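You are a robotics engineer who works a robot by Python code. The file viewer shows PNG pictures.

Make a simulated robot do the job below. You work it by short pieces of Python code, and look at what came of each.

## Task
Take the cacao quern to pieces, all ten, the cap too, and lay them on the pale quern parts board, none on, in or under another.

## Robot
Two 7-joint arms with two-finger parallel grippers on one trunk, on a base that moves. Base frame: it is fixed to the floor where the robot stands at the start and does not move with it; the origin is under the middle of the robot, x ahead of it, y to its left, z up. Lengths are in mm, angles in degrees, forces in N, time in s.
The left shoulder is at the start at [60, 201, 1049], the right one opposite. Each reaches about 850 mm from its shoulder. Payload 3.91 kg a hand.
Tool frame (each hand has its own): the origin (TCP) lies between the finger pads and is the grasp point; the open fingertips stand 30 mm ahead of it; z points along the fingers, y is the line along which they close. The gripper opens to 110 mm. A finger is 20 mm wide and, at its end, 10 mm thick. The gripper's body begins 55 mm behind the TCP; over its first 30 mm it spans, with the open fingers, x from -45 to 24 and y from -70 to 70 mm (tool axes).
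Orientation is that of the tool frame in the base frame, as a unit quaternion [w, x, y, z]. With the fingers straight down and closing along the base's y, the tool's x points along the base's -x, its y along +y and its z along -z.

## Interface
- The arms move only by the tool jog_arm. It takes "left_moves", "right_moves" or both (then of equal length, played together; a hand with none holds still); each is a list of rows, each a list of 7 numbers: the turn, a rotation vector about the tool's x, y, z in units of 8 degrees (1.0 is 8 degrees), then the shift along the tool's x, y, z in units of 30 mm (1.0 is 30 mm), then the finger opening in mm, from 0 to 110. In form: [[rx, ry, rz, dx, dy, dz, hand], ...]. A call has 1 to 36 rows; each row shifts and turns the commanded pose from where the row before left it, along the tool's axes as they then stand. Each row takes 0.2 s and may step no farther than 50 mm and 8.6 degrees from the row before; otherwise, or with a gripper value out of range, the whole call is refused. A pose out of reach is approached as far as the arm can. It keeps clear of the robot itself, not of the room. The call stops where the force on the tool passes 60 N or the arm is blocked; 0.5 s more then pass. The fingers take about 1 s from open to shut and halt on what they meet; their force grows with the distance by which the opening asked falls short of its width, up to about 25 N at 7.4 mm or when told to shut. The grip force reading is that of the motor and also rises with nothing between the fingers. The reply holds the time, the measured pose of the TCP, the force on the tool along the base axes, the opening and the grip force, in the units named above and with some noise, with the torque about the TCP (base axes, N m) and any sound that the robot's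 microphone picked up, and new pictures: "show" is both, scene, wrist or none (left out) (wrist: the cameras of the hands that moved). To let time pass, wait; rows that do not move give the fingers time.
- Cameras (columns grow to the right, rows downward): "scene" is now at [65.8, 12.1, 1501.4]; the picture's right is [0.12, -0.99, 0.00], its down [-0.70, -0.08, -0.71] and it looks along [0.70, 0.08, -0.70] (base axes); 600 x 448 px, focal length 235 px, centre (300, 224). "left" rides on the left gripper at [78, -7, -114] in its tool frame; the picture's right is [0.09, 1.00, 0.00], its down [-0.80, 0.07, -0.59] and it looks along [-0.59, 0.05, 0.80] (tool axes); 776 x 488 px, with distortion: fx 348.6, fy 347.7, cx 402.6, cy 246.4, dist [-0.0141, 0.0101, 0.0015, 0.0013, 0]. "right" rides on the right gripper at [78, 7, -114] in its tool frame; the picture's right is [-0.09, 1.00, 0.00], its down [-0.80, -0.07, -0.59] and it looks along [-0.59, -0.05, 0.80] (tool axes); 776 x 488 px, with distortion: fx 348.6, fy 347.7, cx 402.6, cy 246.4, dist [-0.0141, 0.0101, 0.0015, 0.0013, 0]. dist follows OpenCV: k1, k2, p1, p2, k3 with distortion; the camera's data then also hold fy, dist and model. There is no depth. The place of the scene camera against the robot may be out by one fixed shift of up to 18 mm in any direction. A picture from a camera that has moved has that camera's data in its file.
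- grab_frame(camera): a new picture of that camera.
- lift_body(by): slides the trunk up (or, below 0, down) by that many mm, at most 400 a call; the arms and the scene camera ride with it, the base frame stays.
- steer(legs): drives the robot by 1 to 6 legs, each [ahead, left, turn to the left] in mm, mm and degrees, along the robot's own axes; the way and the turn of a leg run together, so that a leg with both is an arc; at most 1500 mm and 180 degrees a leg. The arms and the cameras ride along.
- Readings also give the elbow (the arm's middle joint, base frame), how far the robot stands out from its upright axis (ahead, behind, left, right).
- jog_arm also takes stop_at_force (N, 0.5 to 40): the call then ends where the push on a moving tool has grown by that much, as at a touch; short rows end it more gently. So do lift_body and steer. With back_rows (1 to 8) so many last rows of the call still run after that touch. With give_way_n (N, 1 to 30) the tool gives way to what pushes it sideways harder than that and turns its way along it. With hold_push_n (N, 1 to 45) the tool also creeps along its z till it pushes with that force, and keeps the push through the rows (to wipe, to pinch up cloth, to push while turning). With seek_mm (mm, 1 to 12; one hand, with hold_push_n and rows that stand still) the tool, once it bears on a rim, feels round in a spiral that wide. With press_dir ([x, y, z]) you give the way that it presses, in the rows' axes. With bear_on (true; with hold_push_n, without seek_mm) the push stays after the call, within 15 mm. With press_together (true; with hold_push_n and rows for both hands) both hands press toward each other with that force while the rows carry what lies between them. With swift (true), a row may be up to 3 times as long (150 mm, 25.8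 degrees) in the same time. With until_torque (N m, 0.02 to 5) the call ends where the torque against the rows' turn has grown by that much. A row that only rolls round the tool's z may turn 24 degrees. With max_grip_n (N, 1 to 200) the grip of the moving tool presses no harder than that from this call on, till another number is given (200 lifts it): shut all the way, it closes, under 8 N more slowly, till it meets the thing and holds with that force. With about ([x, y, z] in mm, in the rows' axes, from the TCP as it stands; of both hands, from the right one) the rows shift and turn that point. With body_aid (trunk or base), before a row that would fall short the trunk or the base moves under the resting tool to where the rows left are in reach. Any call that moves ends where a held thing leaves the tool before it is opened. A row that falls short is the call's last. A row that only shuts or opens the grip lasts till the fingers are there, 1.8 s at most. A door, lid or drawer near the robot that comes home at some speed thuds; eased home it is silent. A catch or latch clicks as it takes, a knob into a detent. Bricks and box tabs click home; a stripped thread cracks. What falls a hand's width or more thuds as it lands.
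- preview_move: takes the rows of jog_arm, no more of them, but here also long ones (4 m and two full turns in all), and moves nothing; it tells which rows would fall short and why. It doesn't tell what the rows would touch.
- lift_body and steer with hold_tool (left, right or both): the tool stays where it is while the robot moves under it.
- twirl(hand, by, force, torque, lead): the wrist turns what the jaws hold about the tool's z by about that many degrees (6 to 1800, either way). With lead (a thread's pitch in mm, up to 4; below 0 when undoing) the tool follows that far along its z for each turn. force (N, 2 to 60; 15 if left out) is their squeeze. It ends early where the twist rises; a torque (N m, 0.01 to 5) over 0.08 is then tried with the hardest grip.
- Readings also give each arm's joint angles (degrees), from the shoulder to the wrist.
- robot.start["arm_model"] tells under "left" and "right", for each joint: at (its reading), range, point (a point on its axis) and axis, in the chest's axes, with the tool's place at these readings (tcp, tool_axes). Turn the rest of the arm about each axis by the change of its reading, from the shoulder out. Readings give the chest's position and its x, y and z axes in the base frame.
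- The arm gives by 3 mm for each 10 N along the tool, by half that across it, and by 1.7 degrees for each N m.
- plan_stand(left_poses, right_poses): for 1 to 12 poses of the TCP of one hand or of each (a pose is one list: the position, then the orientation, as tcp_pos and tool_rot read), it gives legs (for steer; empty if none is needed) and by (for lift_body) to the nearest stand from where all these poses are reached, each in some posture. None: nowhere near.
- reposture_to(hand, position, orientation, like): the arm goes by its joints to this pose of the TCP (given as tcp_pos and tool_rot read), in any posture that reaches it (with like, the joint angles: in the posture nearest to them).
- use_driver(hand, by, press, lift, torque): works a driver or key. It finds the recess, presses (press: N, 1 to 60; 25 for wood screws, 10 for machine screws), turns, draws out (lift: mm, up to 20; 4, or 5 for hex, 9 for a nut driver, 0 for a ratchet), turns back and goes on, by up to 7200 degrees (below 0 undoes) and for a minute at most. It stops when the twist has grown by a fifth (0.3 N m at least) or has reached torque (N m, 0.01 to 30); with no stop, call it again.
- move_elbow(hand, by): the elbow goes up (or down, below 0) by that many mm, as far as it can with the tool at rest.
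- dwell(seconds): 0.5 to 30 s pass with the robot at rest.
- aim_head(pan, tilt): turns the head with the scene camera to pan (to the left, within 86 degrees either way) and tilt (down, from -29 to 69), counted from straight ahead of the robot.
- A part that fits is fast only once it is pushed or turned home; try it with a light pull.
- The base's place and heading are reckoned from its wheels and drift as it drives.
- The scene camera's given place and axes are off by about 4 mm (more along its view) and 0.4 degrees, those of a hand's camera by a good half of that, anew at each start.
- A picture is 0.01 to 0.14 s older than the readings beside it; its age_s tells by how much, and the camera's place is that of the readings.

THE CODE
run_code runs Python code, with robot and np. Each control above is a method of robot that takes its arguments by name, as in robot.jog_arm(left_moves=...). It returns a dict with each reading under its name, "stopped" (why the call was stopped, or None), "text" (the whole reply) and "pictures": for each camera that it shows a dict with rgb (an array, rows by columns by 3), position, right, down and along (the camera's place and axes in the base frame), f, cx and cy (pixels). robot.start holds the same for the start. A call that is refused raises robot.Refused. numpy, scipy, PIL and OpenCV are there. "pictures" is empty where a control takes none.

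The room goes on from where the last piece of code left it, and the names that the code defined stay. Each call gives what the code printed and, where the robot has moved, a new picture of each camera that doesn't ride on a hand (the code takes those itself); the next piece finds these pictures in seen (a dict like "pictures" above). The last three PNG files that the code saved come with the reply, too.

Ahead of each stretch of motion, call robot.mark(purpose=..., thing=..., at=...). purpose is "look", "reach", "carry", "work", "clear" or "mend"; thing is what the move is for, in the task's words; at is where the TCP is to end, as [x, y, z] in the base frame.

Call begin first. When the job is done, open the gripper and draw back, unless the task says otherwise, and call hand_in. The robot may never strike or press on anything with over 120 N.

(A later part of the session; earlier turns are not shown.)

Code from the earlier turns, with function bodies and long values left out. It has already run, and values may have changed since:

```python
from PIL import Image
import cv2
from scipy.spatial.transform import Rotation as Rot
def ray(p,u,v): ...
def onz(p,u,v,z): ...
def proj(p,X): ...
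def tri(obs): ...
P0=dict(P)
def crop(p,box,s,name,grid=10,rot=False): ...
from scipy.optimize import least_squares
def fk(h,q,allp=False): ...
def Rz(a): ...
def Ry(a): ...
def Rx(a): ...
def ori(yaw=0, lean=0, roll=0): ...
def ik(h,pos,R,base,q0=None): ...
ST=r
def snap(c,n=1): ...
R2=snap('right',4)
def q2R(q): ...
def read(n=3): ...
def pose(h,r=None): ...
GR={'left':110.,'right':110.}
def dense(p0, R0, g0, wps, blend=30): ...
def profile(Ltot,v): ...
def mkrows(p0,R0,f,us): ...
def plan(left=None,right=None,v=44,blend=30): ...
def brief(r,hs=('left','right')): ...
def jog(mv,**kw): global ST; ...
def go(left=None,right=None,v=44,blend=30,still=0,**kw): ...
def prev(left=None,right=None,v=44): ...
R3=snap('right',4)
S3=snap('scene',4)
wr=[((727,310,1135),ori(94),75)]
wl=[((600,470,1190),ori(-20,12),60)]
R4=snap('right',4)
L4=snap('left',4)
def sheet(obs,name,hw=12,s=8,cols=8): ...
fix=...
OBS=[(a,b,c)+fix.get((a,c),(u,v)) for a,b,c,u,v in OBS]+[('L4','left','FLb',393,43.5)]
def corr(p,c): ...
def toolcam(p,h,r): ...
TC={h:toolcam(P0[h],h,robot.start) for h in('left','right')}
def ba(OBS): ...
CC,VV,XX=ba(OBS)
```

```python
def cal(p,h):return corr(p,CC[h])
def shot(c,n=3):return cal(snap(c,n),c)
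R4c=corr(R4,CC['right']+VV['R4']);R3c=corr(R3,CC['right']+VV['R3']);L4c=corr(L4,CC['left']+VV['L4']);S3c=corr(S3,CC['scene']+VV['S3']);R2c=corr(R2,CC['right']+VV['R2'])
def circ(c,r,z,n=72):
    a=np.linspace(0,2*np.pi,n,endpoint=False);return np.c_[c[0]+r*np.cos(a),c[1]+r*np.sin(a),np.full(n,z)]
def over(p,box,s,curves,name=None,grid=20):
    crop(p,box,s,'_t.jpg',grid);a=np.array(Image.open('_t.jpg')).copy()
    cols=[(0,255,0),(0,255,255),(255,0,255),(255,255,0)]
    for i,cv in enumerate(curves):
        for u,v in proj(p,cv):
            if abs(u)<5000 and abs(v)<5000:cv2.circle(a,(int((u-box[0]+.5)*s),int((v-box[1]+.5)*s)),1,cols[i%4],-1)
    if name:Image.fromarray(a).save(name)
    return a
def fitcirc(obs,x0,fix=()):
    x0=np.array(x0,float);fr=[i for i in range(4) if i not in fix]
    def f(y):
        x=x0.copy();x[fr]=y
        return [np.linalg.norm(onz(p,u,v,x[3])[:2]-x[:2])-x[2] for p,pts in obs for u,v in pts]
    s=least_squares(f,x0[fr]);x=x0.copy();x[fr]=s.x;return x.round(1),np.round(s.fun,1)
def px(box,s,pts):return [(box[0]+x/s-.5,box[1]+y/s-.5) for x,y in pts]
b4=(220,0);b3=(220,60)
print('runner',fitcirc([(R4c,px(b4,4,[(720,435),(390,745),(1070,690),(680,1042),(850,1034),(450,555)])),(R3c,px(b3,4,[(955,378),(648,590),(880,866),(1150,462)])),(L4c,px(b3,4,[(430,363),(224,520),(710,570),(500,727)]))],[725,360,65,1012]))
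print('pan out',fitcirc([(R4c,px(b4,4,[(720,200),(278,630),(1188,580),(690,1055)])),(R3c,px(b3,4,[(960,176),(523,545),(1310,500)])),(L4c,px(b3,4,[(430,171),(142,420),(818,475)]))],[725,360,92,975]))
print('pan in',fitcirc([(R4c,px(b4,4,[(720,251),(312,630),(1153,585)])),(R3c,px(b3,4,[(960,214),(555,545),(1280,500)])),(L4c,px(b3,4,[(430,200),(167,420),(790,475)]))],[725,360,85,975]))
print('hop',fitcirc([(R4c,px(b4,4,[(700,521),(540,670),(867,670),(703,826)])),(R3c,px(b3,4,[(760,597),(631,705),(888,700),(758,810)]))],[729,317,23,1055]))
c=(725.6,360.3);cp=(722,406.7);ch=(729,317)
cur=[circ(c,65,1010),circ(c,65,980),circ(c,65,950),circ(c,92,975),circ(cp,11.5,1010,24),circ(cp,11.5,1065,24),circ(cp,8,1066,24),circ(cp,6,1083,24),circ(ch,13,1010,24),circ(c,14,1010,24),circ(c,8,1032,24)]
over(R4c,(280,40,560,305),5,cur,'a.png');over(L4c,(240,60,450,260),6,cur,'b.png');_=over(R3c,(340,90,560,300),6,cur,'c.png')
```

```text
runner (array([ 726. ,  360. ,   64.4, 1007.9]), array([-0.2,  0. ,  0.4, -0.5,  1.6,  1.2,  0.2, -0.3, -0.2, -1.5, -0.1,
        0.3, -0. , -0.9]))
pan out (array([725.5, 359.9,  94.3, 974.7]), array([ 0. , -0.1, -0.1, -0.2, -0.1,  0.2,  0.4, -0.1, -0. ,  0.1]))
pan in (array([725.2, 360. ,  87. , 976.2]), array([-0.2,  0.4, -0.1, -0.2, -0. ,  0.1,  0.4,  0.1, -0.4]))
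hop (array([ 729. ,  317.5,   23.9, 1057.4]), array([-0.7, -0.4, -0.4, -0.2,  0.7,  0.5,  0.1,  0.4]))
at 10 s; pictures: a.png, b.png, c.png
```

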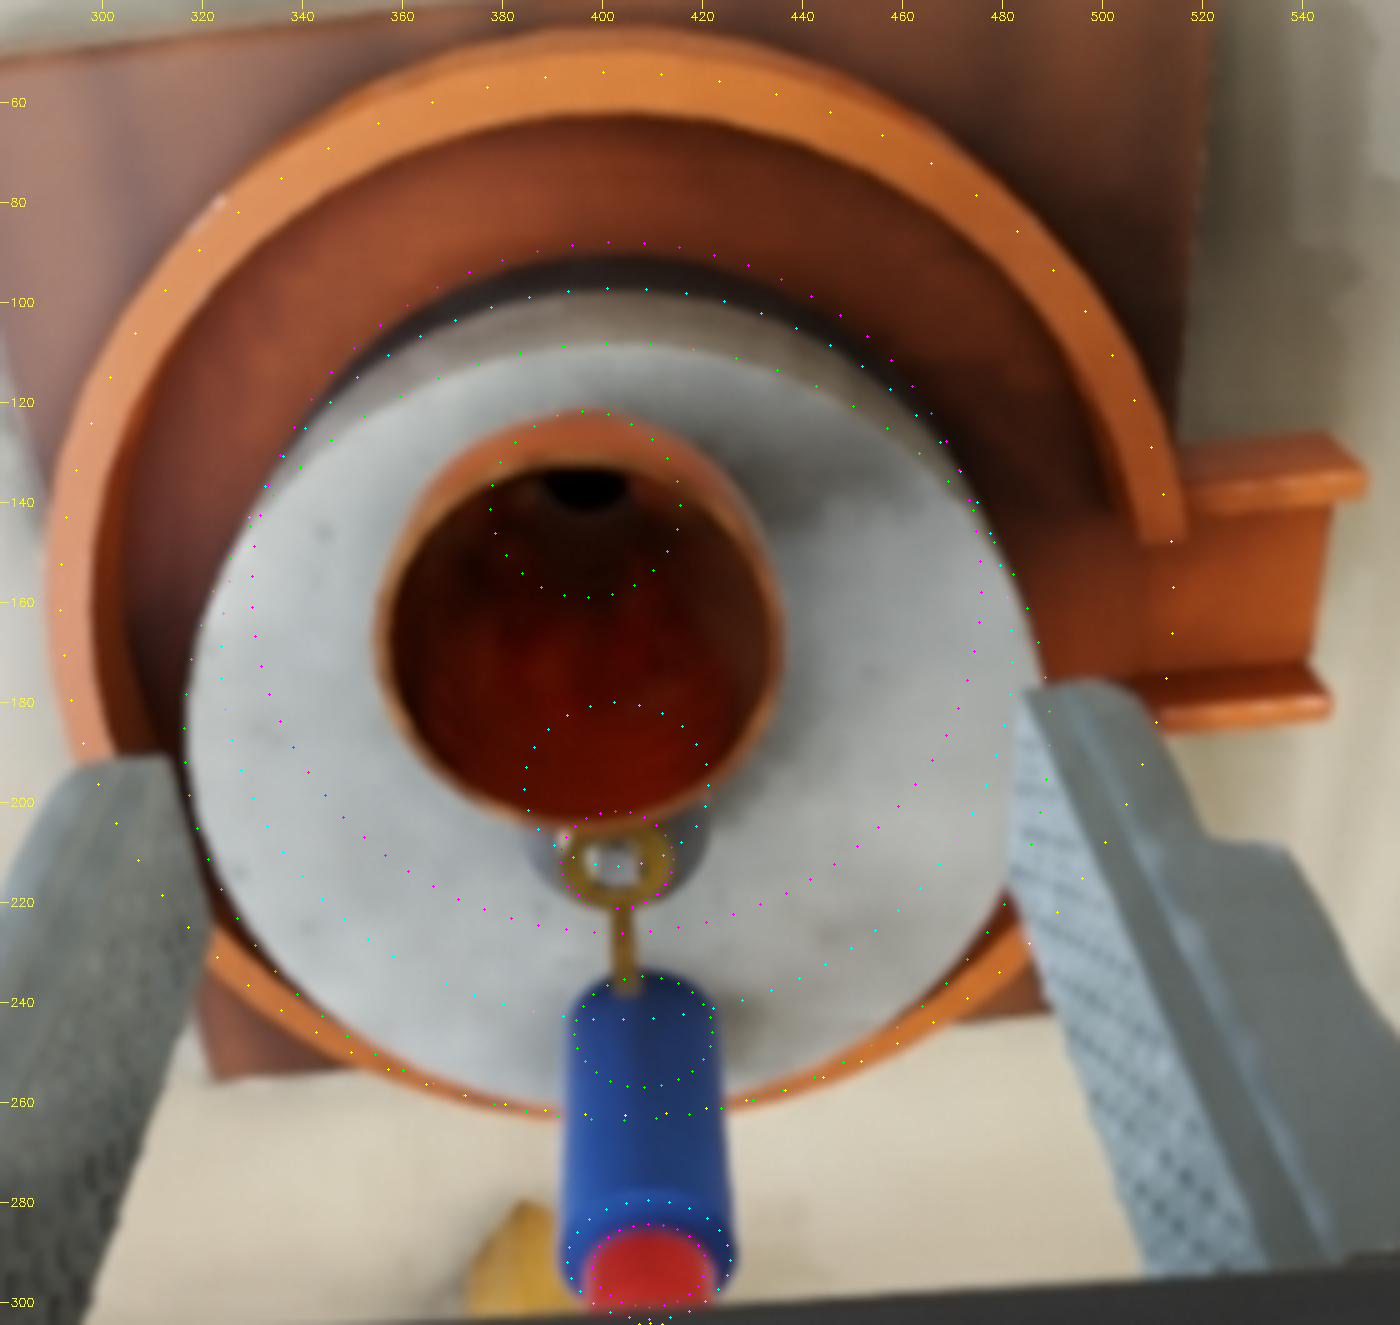

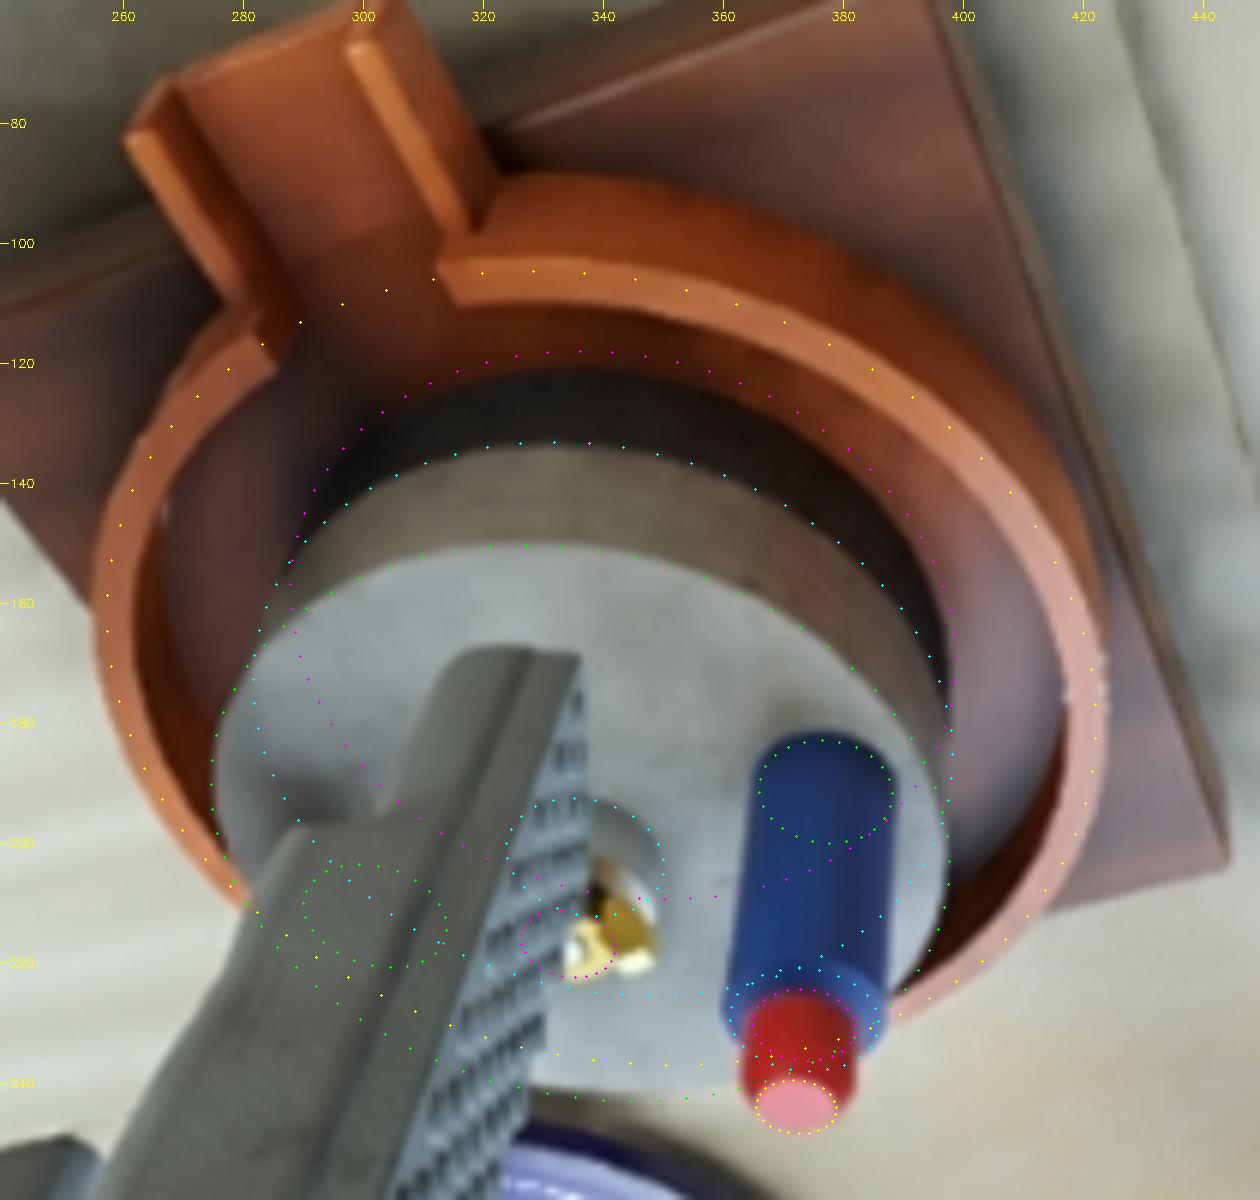

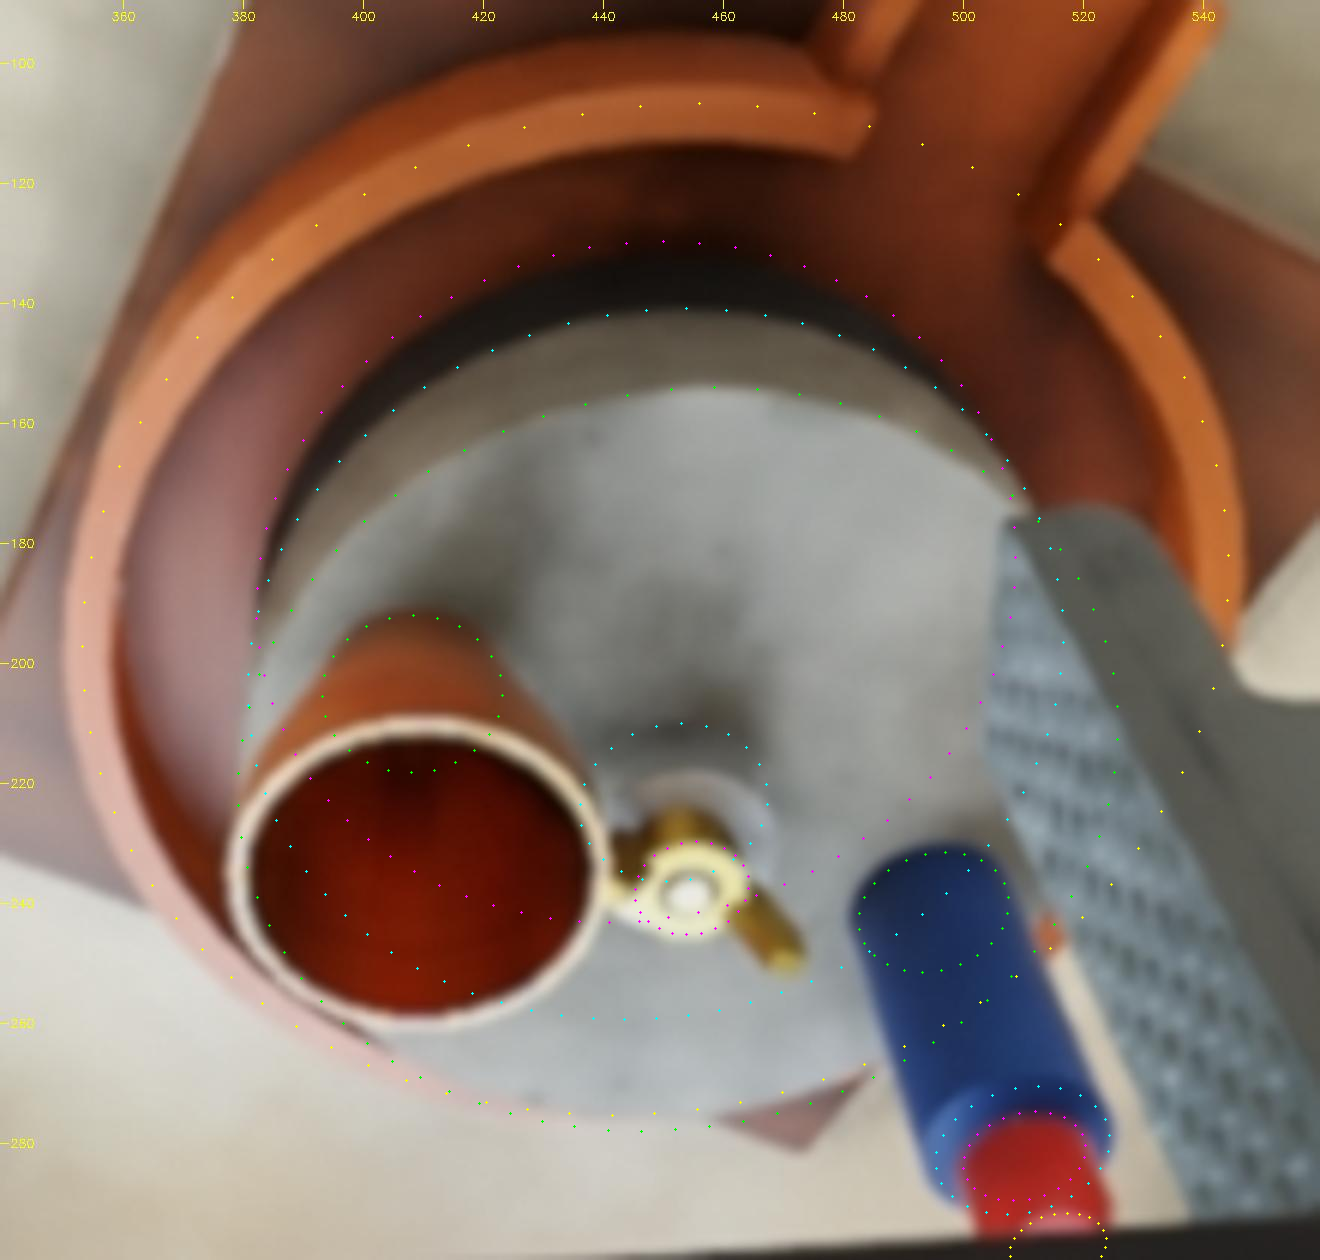

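```python
robot.mark(purpose='reach',thing='hopper of the quern',at=[729,317.3,1066])
go(right=[((729,317.3,1095),ori(94),68),((729,317.3,1066),None,68)],v=28)
def grip(h,g,**kw):return jog({h+'_moves':[[0]*6+[g]]},**kw)
grip('right',0,max_grip_n=16)
robot.mark(purpose='carry',thing='hopper of the quern',at=[729,317.3,1125])
p,R=pose('right')
go(right=[(p+[0,0,28],ori(94))],v=10,stop_at_force=12)
R5=shot('right');S5=shot('scene');L5=shot('left')
crop(R5,(220,40,600,310),3,'r2.png',20);crop(S5,(265,185,355,275),10,'s.png');crop(L5,(220,60,560,300),3,'l2.png',20)
```

```text
t=11.4 right p=[ 729.1  318.  1065.9] yaw,roll,lean=[94.3  0.3  0.2] F=[-0.6, -0.1, 0.9] T=[0.01, -0.04, -0.04] open=68.3 gf=0.0
  >> None ["right joints allow a turn about the tool's z of: [250.0, -120.0]"]
t=12.7 right p=[ 729.3  318.1 1065.8] yaw,roll,lean=[94.3  0.3  0.2] F=[-0.7, 1.2, -0.6] T=[0.02, 0.01, 0.01] open=47.4 gf=15.0
  >> None ['left_mean force: [-0.17, -0.19, 0.02]', 'right_mean force: [-0.25, 0.0, -0.09]', "right joints allow a turn about the tool's z of: [250.0, -120.0]"]
t=14.4 right p=[ 731.6  316.8 1094.1] yaw,roll,lean=[93.8 -0.1  0.2] F=[0.3, -0.2, 0.7] T=[0.02, 0.01, 0.0] open=47.4 gf=14.8
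  >> None ["right joints allow a turn about the tool's z of: [250.0, -120.0]"]
at 14 s; pictures: scene, r2.png, s.png, l2.png
```

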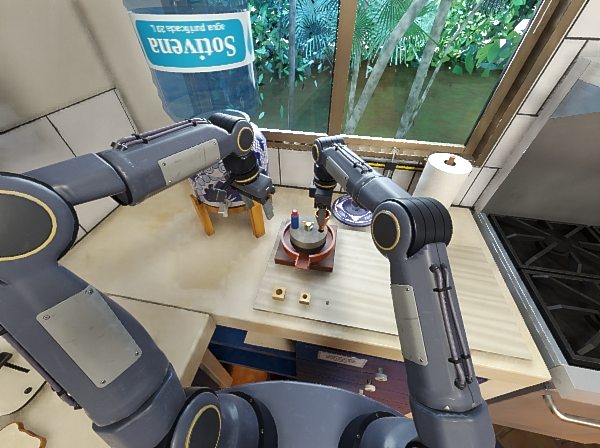

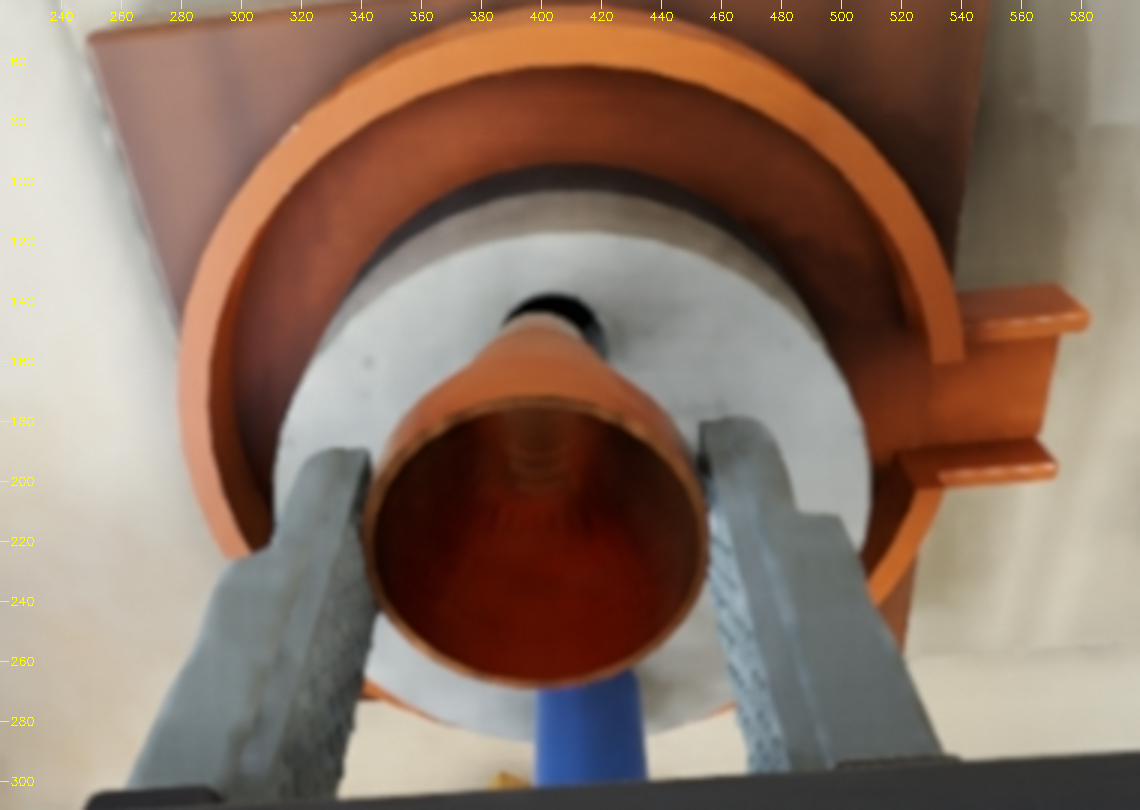

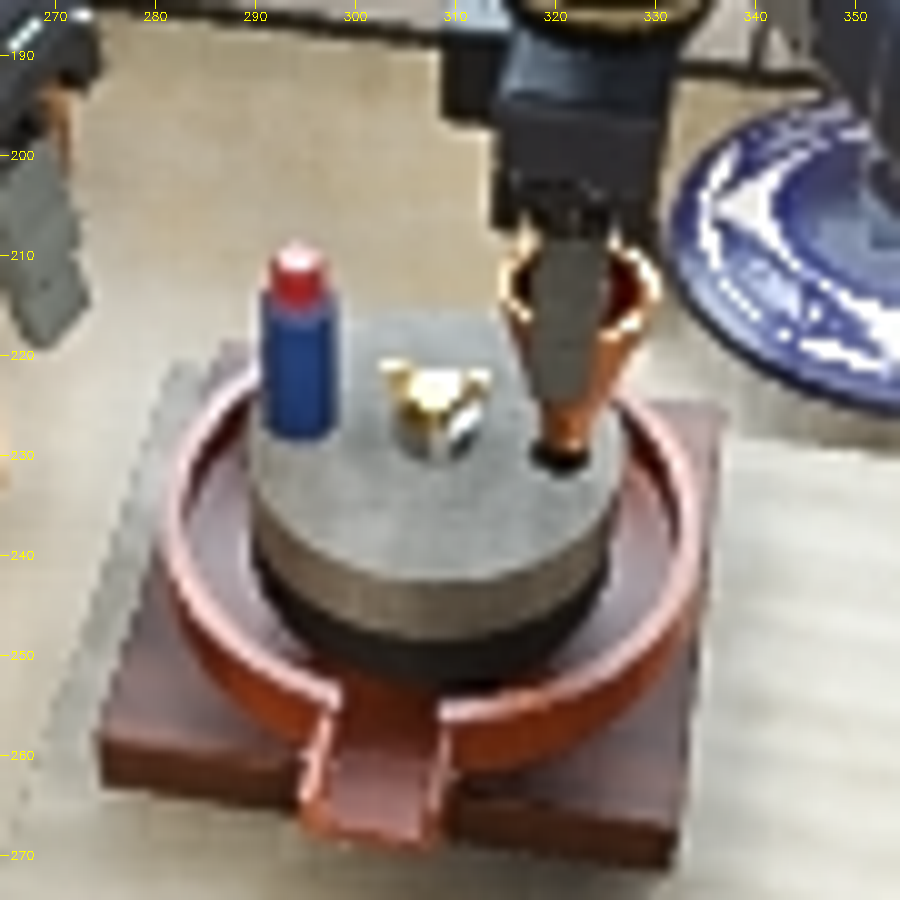

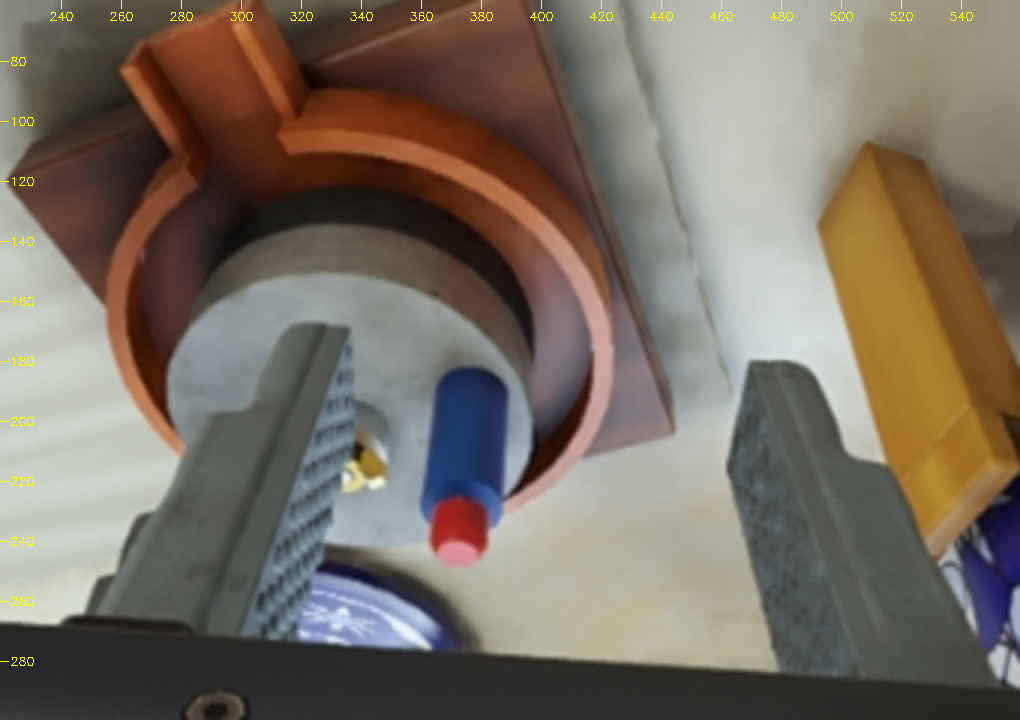

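```python
p,R=pose('right')
print('mouth',fitcirc([(R5,px((220,40),3,[(540,396),(363,540),(710,535),(535,689)]))],[729,317,23.9,1085],fix=(2,)))
print('hole',fitcirc([(R5,px((220,40),3,[(550,293),(503,322),(607,345),(585,305)]))],[729,317,10,1008],fix=(3,)))
cur=[circ((731.6,316.5),8.5,1016,24),circ((731.6,316.5),13,1036,24),circ((729,317),10.5,1008,24)]
a=over(R5,(350,120,460,200),6,cur);b=over(S5,(305,205,338,241),13,cur)
Image.fromarray(np.hstack([a[:468],b])).save('a.png')
pc=(822,640)
cur=[circ(pc,140,1100),circ(pc,140,1200),circ(pc,95,1290),circ(pc,135,1420),circ(pc,135,1600)]
a=over(S5,(120,0,320,260),3,cur);b=over(cal(P0['scene'],'scene'),(0,0,220,260),3,cur)
Image.fromarray(np.hstack([a,b])).save('b.png')
print('tap',tri([(L4c,675,110),(S3c,224,208)]))
print('H1',fitcirc([(R2c,px((350,130),6,[(783,117),(729,168),(827,158),(772,207)]))],[512,398,10,933.3],fix=(3,)))
print('H2',fitcirc([(R2c,px((350,130),6,[(404,133),(370,165),(438,165),(402,198)]))],[518,319,7,933.3],fix=(3,)))
print(ST['text'])
```

```text
mouth (array([ 732.2,  319. ,   23.9, 1081.9]), array([ 0., -0., -0.,  0.]))
hole (array([ 730. ,  318.4,   10.7, 1008. ]), array([ 0.1, -0. ,  0. , -0.1]))
tap (array([ 604.8,  582.2, 1148.5]), [4.9, 4.9])
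H1 (array([513. , 398.9,  10.2, 933.3]), array([-0.2,  0.2,  0.2, -0.2]))
H2 (array([519. , 319.3,   7.3, 933.3]), array([ 0., -0., -0.,  0.]))
t: 14.4
left_tcp_pos: [597.9, 468.8, 1193.7]
left_tool_rot: [0.102, 0.173, 0.979, -0.016]
left_ft_force: [-0.3, 0.2, -0.3]
left_torque: [0.0, 0.02, 0.04]
left_opening: 58.9
left_finger_force: 0.1
left_joint angles: [1.5, 20.4, 21.1, 84.0, -25.5, 72.4, -5.7]
left_elbow: [255.5, 557.8, 1426.1]
right_tcp_pos: [731.6, 316.8, 1094.1]
right_tool_rot: [-0.002, 0.73, -0.683, -0.001]
right_ft_force: [0.3, -0.2, 0.7]
right_torque: [0.02, 0.01, 0.0]
right_opening: 47.4
right_finger_force: 14.8
right_joint angles: [-27.3, 62.1, -8.5, 40.6, -10.8, 85.2, -60.8]
right_elbow: [468.0, 145.1, 1324.2]
right joints allow a turn about the tool's z of: [250.0, -120.0]
trunk travel left (down, up): [-573.0, 17.0]
robot x, y, heading: [123.2, 221.0, 8.7]
stands out: [670.0, 287.0, 389.0, 295.0]
chest position: [127.0, 223.0, 1129.2]
chest axes: [[0.9886, 0.1503, -0.0024], [-0.1503, 0.9886, -0.0007], [0.0023, 0.001, 1.0]]
head pan, tilt: [6.6, 44.8]
at 14 s; pictures: a.png, b.png
```

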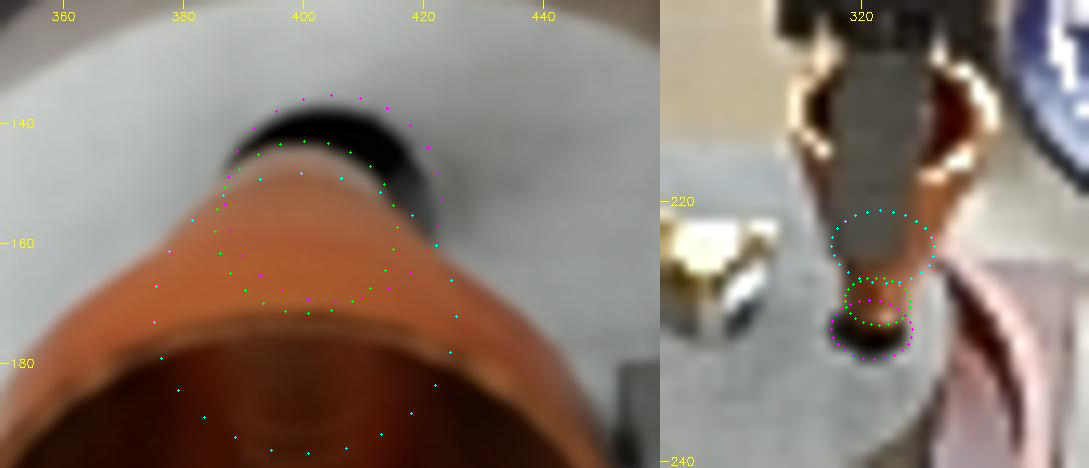

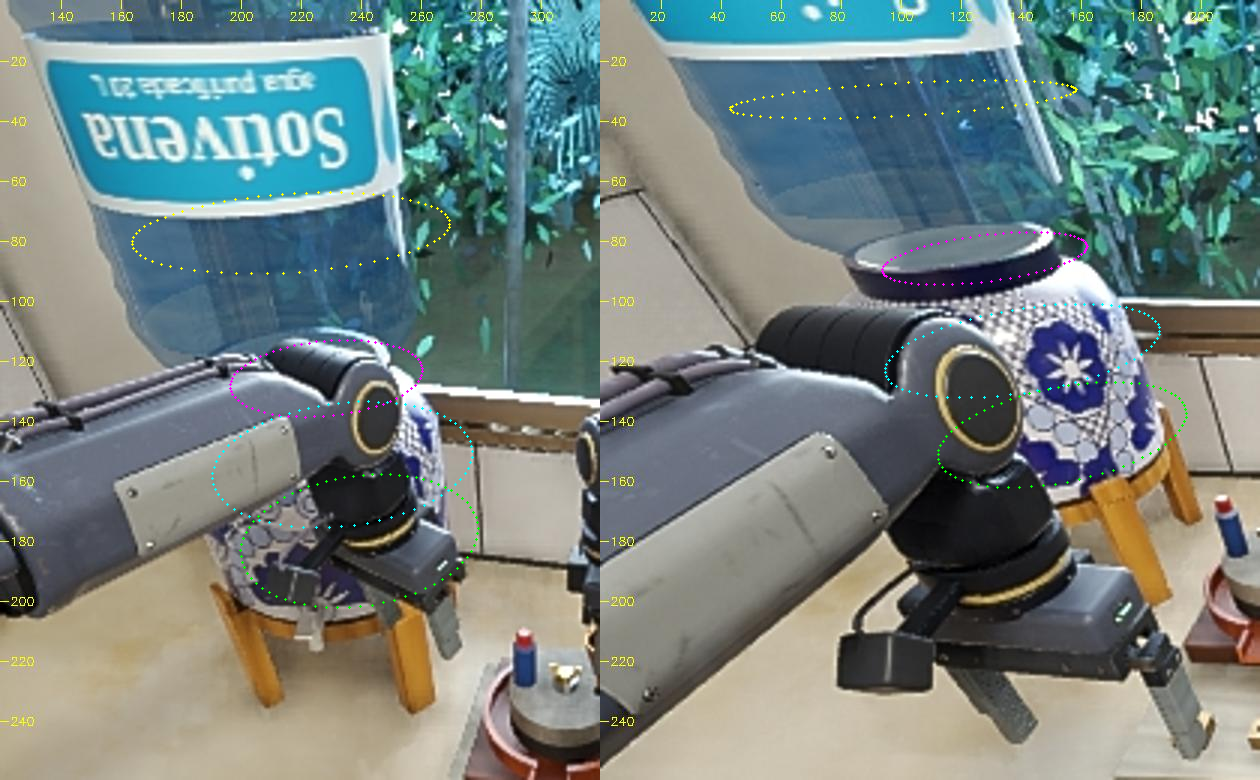

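```python
wr=[((725,305,1112),ori(94)),((660,265,1105),None),((535,295,1065),None),((512.7,397.5,1045),None),((512.7,397.5,1022),ori(94))]
wl=[((660,460,1185),ori(-15,6),50),((722,407,1165),ori(-10),40),((722,407,1135),ori(-10),40)]
prev(left=wl,right=wr)
robot.mark(purpose='carry',thing='hopper of the quern',at=[512.7,398,996])
go(left=wl,right=wr,v=40)
R6=shot('right');L6=shot('left')
pr,_=pose('right')
over(R6,(330,100,480,290),6,[circ(XX['H1'],10.2,933.3,24),circ(pr,8.5,pr[2]-79,24)],'a.png')
_=over(L6,(300,70,500,270),6,[circ(cp,12.5,1008,24),circ(cp,12.5,1065,24),circ(cp,8,1066,24),circ(cp,6,1083,24)],'b.png')
```

```text
every row is in reach
t=17.1 left p=[ 722.6  407.6 1132.3] yaw,roll,lean=[-10.    0.    0.2] F=[0.9, 0.2, 1.1] T=[-0.01, 0.0, 0.02] open=40.9 gf=0.1
t=17.1 right p=[ 511.4  398.5 1021.1] yaw,roll,lean=[93.8 -0.2 -0.2] F=[0.1, 0.0, 0.0] T=[0.0, 0.01, 0.01] open=47.4 gf=14.3
  >> None ["left joints allow a turn about the tool's z of: [180.0, -180.0]", "right joints allow a turn about the tool's z of: [250.0, -160.0]"]
at 17 s; pictures: scene, a.png, b.png
```

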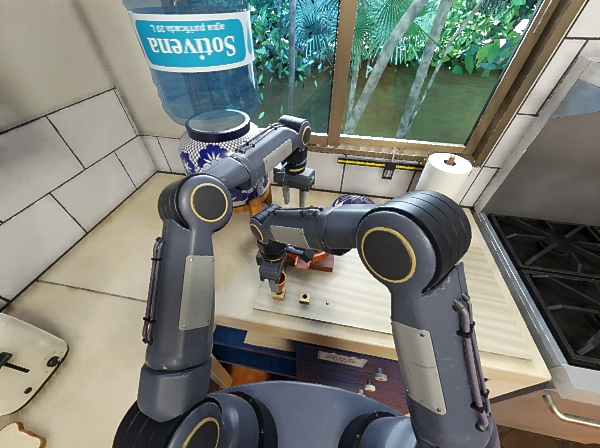

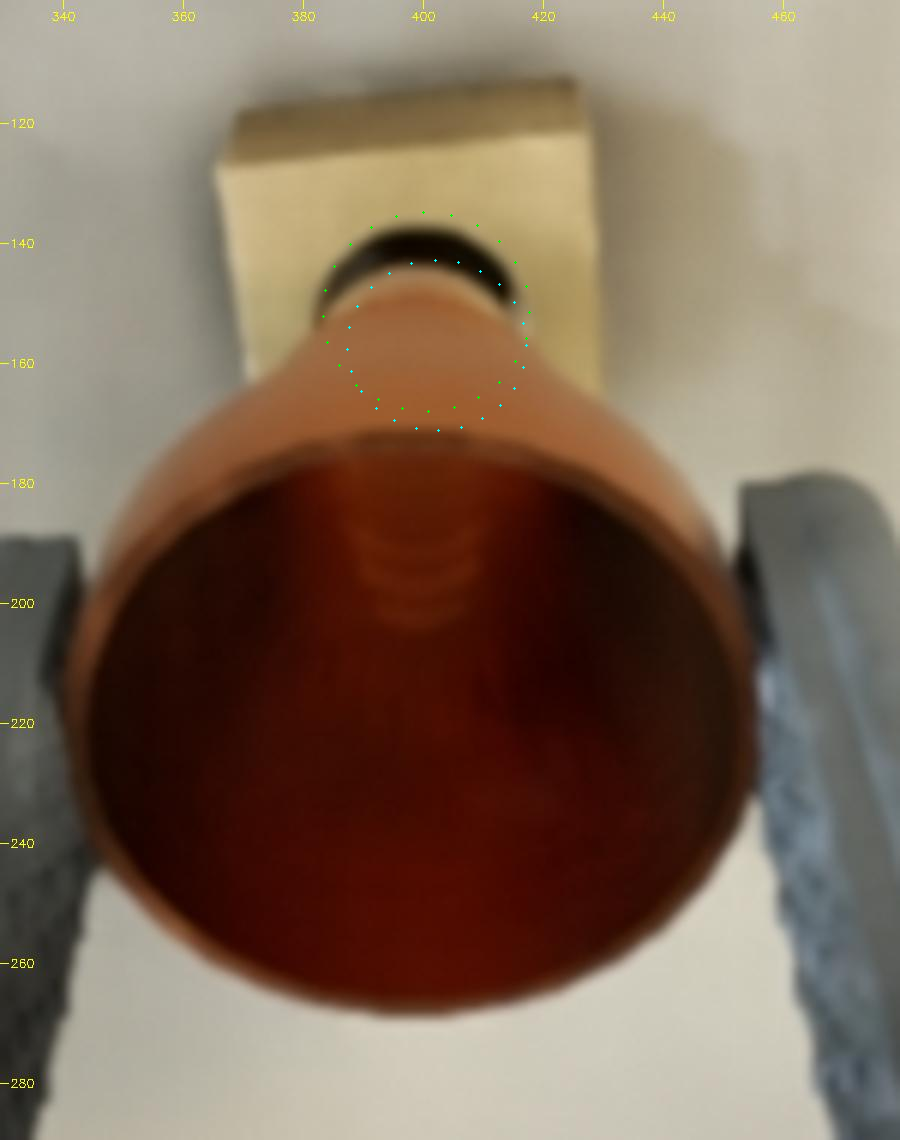

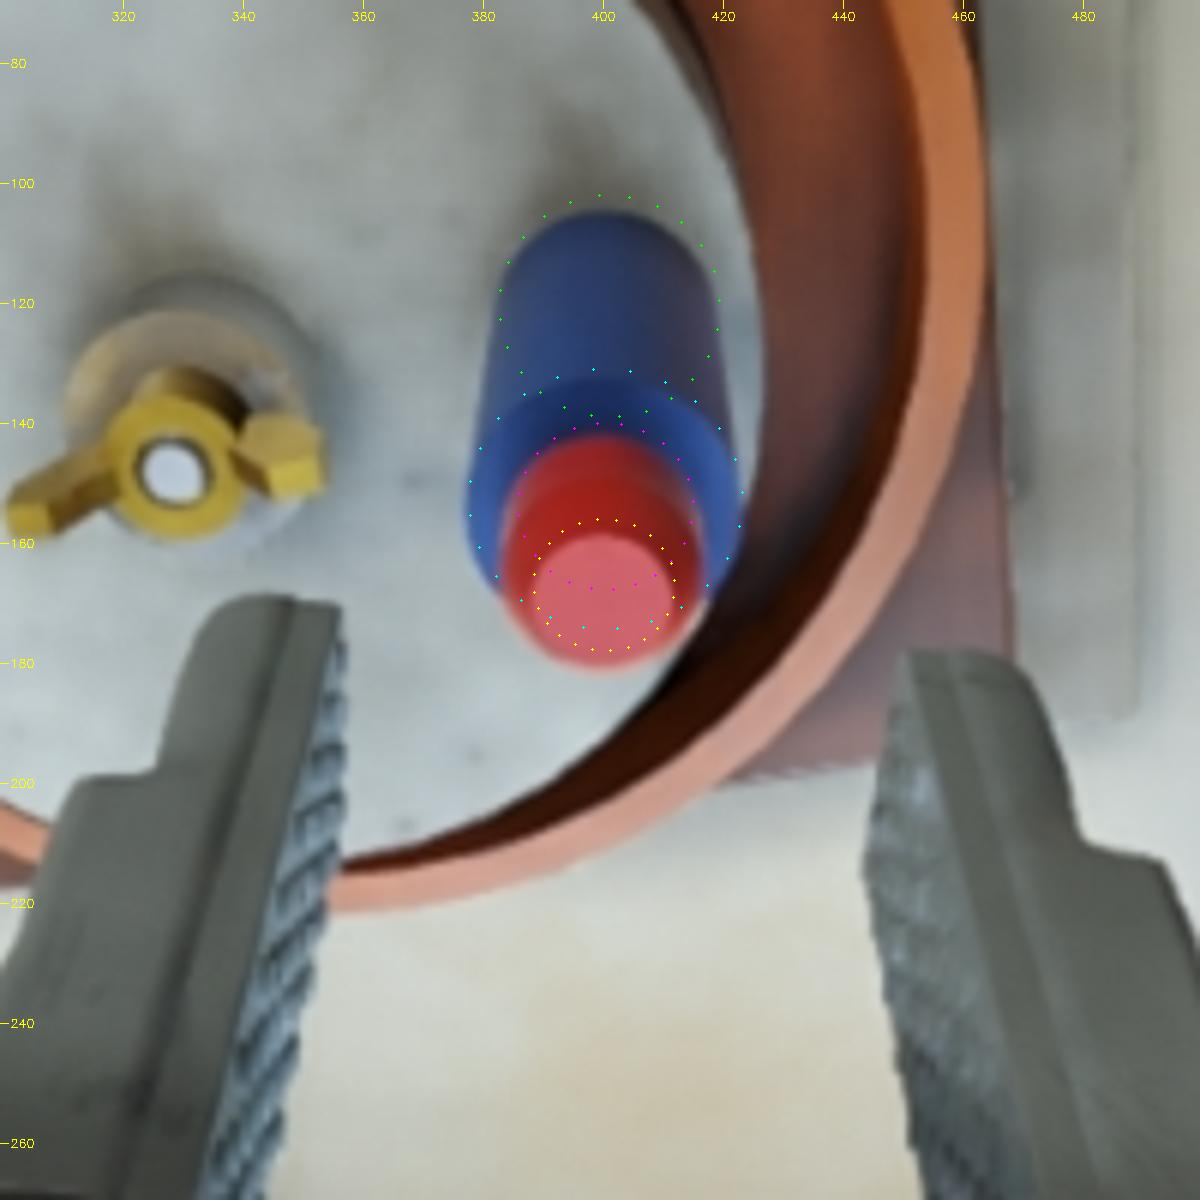

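```python
go(right=[((512,399.4,1014),ori(94)),((512,399.4,988),None)],v=5,stop_at_force=3,still=0)
R7=shot('right')
crop(R7,(300,80,500,300),4,'a.png',20)
```

```text
t=19.4 right p=[512.9 398.9 990.4] yaw,roll,lean=[94.1  0.2 -0.2] F=[-0.6, 1.5, -1.8] T=[0.09, 0.02, 0.0] open=47.4 gf=14.7
  >> stopped in row 9 (right hand): the force on the tool changed by as much as was asked; the commanded pose now lies on the row's line, as far along as the tool got ["right joints allow a turn about the tool's z of: [250.0, -160.0]", "stopped in row 9 (right hand): the force on the tool changed by as much as was asked; the commanded pose now lies on the row's line, as far along as the tool got"]
at 19 s; pictures: scene, a.png
```

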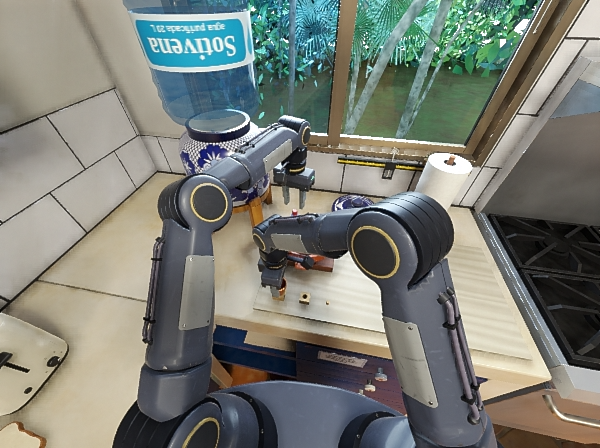

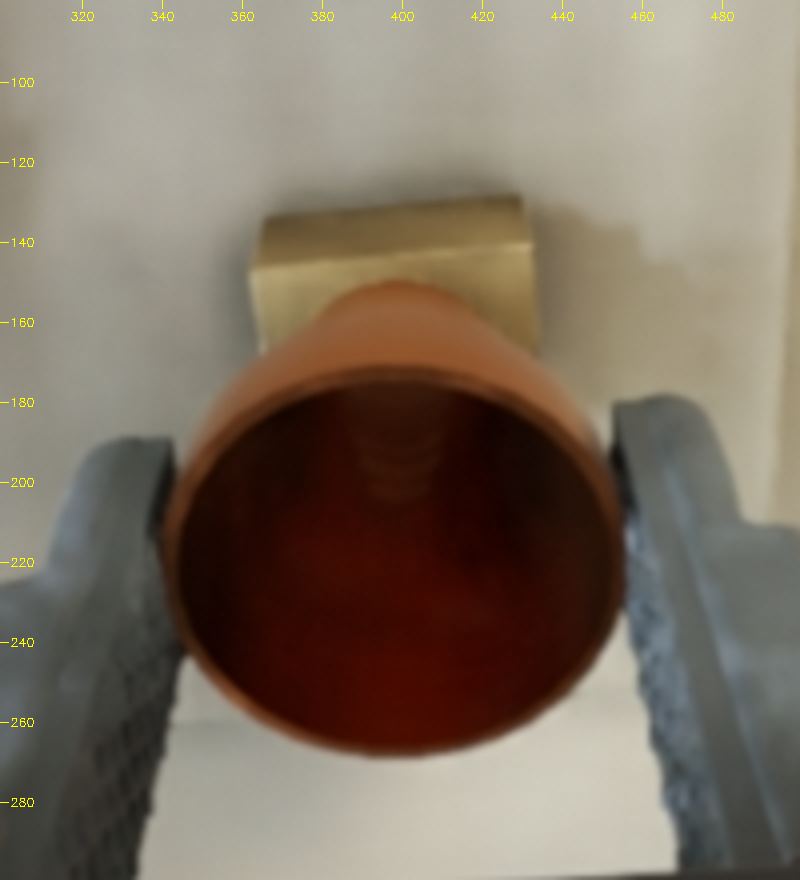

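```python
t=onz(R7,432.3,140.3,933.3);print(t,[ (z,onz(R7,430,128.3,z).round(1)) for z in (909,912,915)])
robot.mark(purpose='clear',thing='hopper of the quern',at=[630,190,1120])
grip('right',64)
p,_=pose('right')
go(right=[(p+[0,0,60],None,64),((550,260,1095),ori(75),50),((630,190,1120),ori(62,15),45)])
robot.mark(purpose='reach',thing='cap of the quern',at=[723,406.6,1098])
go(left=[((723,406.6,1098.5),ori(-10),32)],v=20)
L7=shot('left');R8=shot('right')
crop(L7,(300,90,500,290),4,'a.png',20);Image.fromarray(R8['rgb']).save('b.png')
```

```text
[496.03448273 380.46205282 933.3       ] [(909, array([495.6, 382.1, 909. ])), (912, array([495.8, 381.2, 912. ])), (915, array([496. , 380.3, 915. ]))]
t=20.2 right p=[511.8 398.1 990.6] yaw,roll,lean=[94.1  0.2 -0.2] F=[-0.5, 0.0, -0.2] T=[0.0, -0.02, 0.02] open=64.3 gf=0.0
  >> None ['left_mean force: [-0.03, -0.12, 0.32]', 'right_mean force: [-0.45, 0.71, -0.39]', "right joints allow a turn about the tool's z of: [250.0, -160.0]"]
t=23.2 right p=[ 630.3  188.3 1119.4] yaw,roll,lean=[62.3  0.  15.1] F=[-0.1, -0.8, -0.2] T=[0.01, -0.02, 0.03] open=45.2 gf=0.2
  >> None ["right joints allow a turn about the tool's z of: [260.0, -150.0]"]
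t=24.2 left p=[ 720.5  406.4 1100.4] yaw,roll,lean=[-10.    0.    0.2] F=[0.1, -0.1, 0.3] T=[0.01, -0.01, 0.0] open=31.8 gf=0.0
  >> None ["left joints allow a turn about the tool's z of: [180.0, -180.0]"]
at 24 s; pictures: scene, a.png, b.png
```

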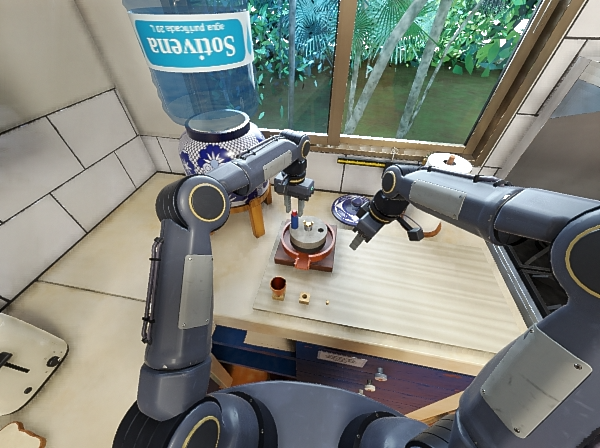

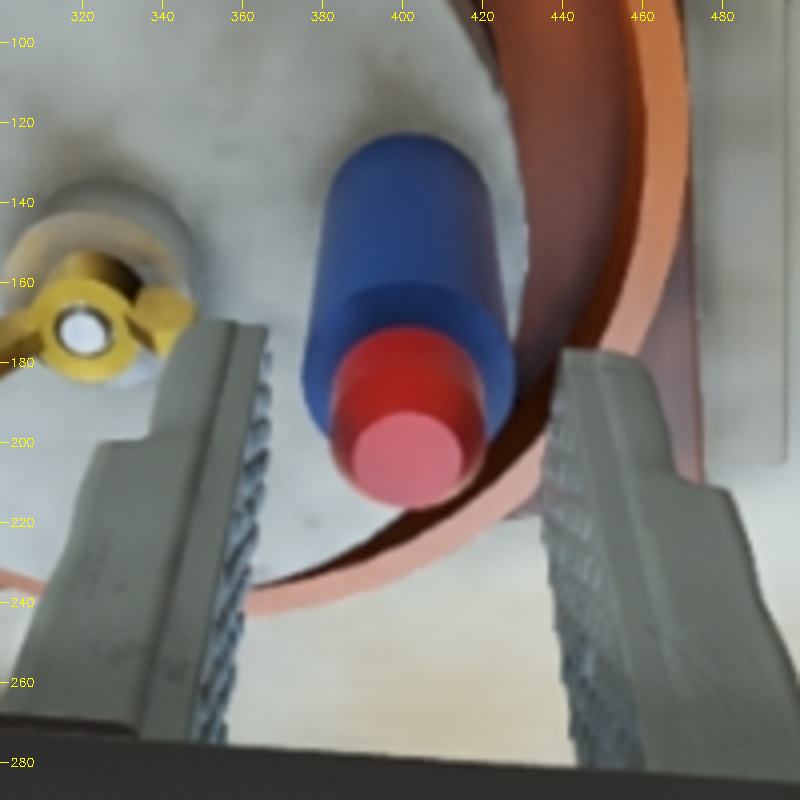

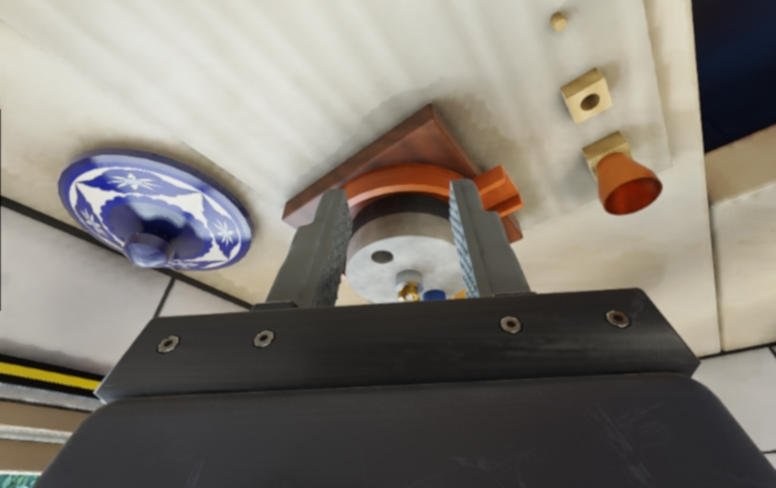

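```python
print(tri([(L7,401,204.5),(L6,399.8,170),(L4c,372,243.5),(S3c,294.3,210)]))
for z in (1081,1083,1085):print(onz(L7,401,204.5,z),onz(L6,399.8,170,z),onz(L4c,372,243.5,z))
print('grip top',fitcirc([(L7,px((300,90),4,[(410,282),(303,378),(516,378)])),(L6,px((300,70),6,[(600,380),(465,510),(741,505)])),(R4c,px((280,40),5,[(648,1190),(558,1255),(737,1255)])),(R3c,px((340,90),6,[(1040,1078),(925,1160),(1114,1135)]))],[722,407,12.5,1065]))
print('nut',tri([(L7,320.2,171.8),(L6,328.7,147.8),(R4c,402.6,212.4),(R3c,454.4,238.3)]))
print(L7['position'],pose('left'))
```

```text
(array([ 723.2,  406.6, 1081.3]), [0.1, 1.0, 0.6, 1.0])
[ 723.26112944  406.63255129 1081.        ] [ 724.41138444  406.24534245 1081.        ] [ 723.24824845  405.88397555 1081.        ]
[ 722.10540085  406.74491524 1083.        ] [ 723.49680698  406.34695291 1083.        ] [ 721.15893583  406.74778707 1083.        ]
[ 720.94967225  406.85727919 1085.        ] [ 722.58222952  406.44856337 1085.        ] [ 719.06962321  407.6115986  1085.        ]
grip top (array([ 722.5,  406.7,   12.6, 1064.3]), array([ 0.3, -0.3,  0.5, -0.9,  0.4, -0.2,  0.2, -0.2,  0.3,  0.1, -0.2,
       -0.1]))
nut (array([ 726.1,  360.1, 1033.1]), [0.4, 0.9, 0.3, 0.4])
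[ 645.82492452  414.16116811 1215.00413422] (array([ 720.5,  406.4, 1100.4]), array([[-9.84847772e-01,  1.73375257e-01,  3.98563810e-03],
       [ 1.73375257e-01,  9.84855776e-01, -3.48143087e-04],
       [-3.98563810e-03,  3.48143087e-04, -9.99991997e-01]]))
at 24 s; pictures: none, as the robot has not moved
```

```python
def rel(h,d,g=None,n=1,**kw):
    _,R=pose(h);g=GR[h] if g is None else g
    return jog({h+'_moves':[[0,0,0]+[float(x) for x in R.T@np.array(d,float)/30/n]+[g]]*n},**kw)
rel('left',[2.3,0.2,-3],24)
grip('left',0,max_grip_n=200)
robot.mark(purpose='work',thing='cap of the quern',at=[723,406.6,1115])
rel('left',[0,0,14],n=7,stop_at_force=10)
L8=shot('left');S8=shot('scene')
crop(L8,(300,90,500,290),4,'a.png',20);crop(S8,(265,185,345,265),11,'s.png')
```

```text
t=25.0 left p=[ 725.   406.1 1095.9] yaw,roll,lean=[-10.1  -0.1   0.1] F=[-0.6, 0.3, -0.3] T=[0.0, 0.03, 0.0] open=23.9 gf=0.1
  >> None ["left joints allow a turn about the tool's z of: [180.0, -180.0]"]
t=25.8 left p=[ 723.8  407.  1096.4] yaw,roll,lean=[-10.1  -0.1   0.1] F=[0.1, 0.2, 0.3] T=[-0.01, 0.01, 0.02] open=16.7 gf=25.0
  >> None ['left_mean force: [-0.09, -0.12, 0.13]', 'right_mean force: [-0.09, -0.1, -0.16]', "left joints allow a turn about the tool's z of: [180.0, -180.0]"]
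t=28.1 left p=[ 725.6  407.2 1110. ] yaw,roll,lean=[-10.1  -0.1   0. ] F=[-0.7, -0.6, -0.5] T=[-0.01, 0.02, 0.03] open=16.7 gf=25.5
  >> None ["left joints allow a turn about the tool's z of: [180.0, -180.0]"]
at 28 s; pictures: scene, a.png, s.png
```

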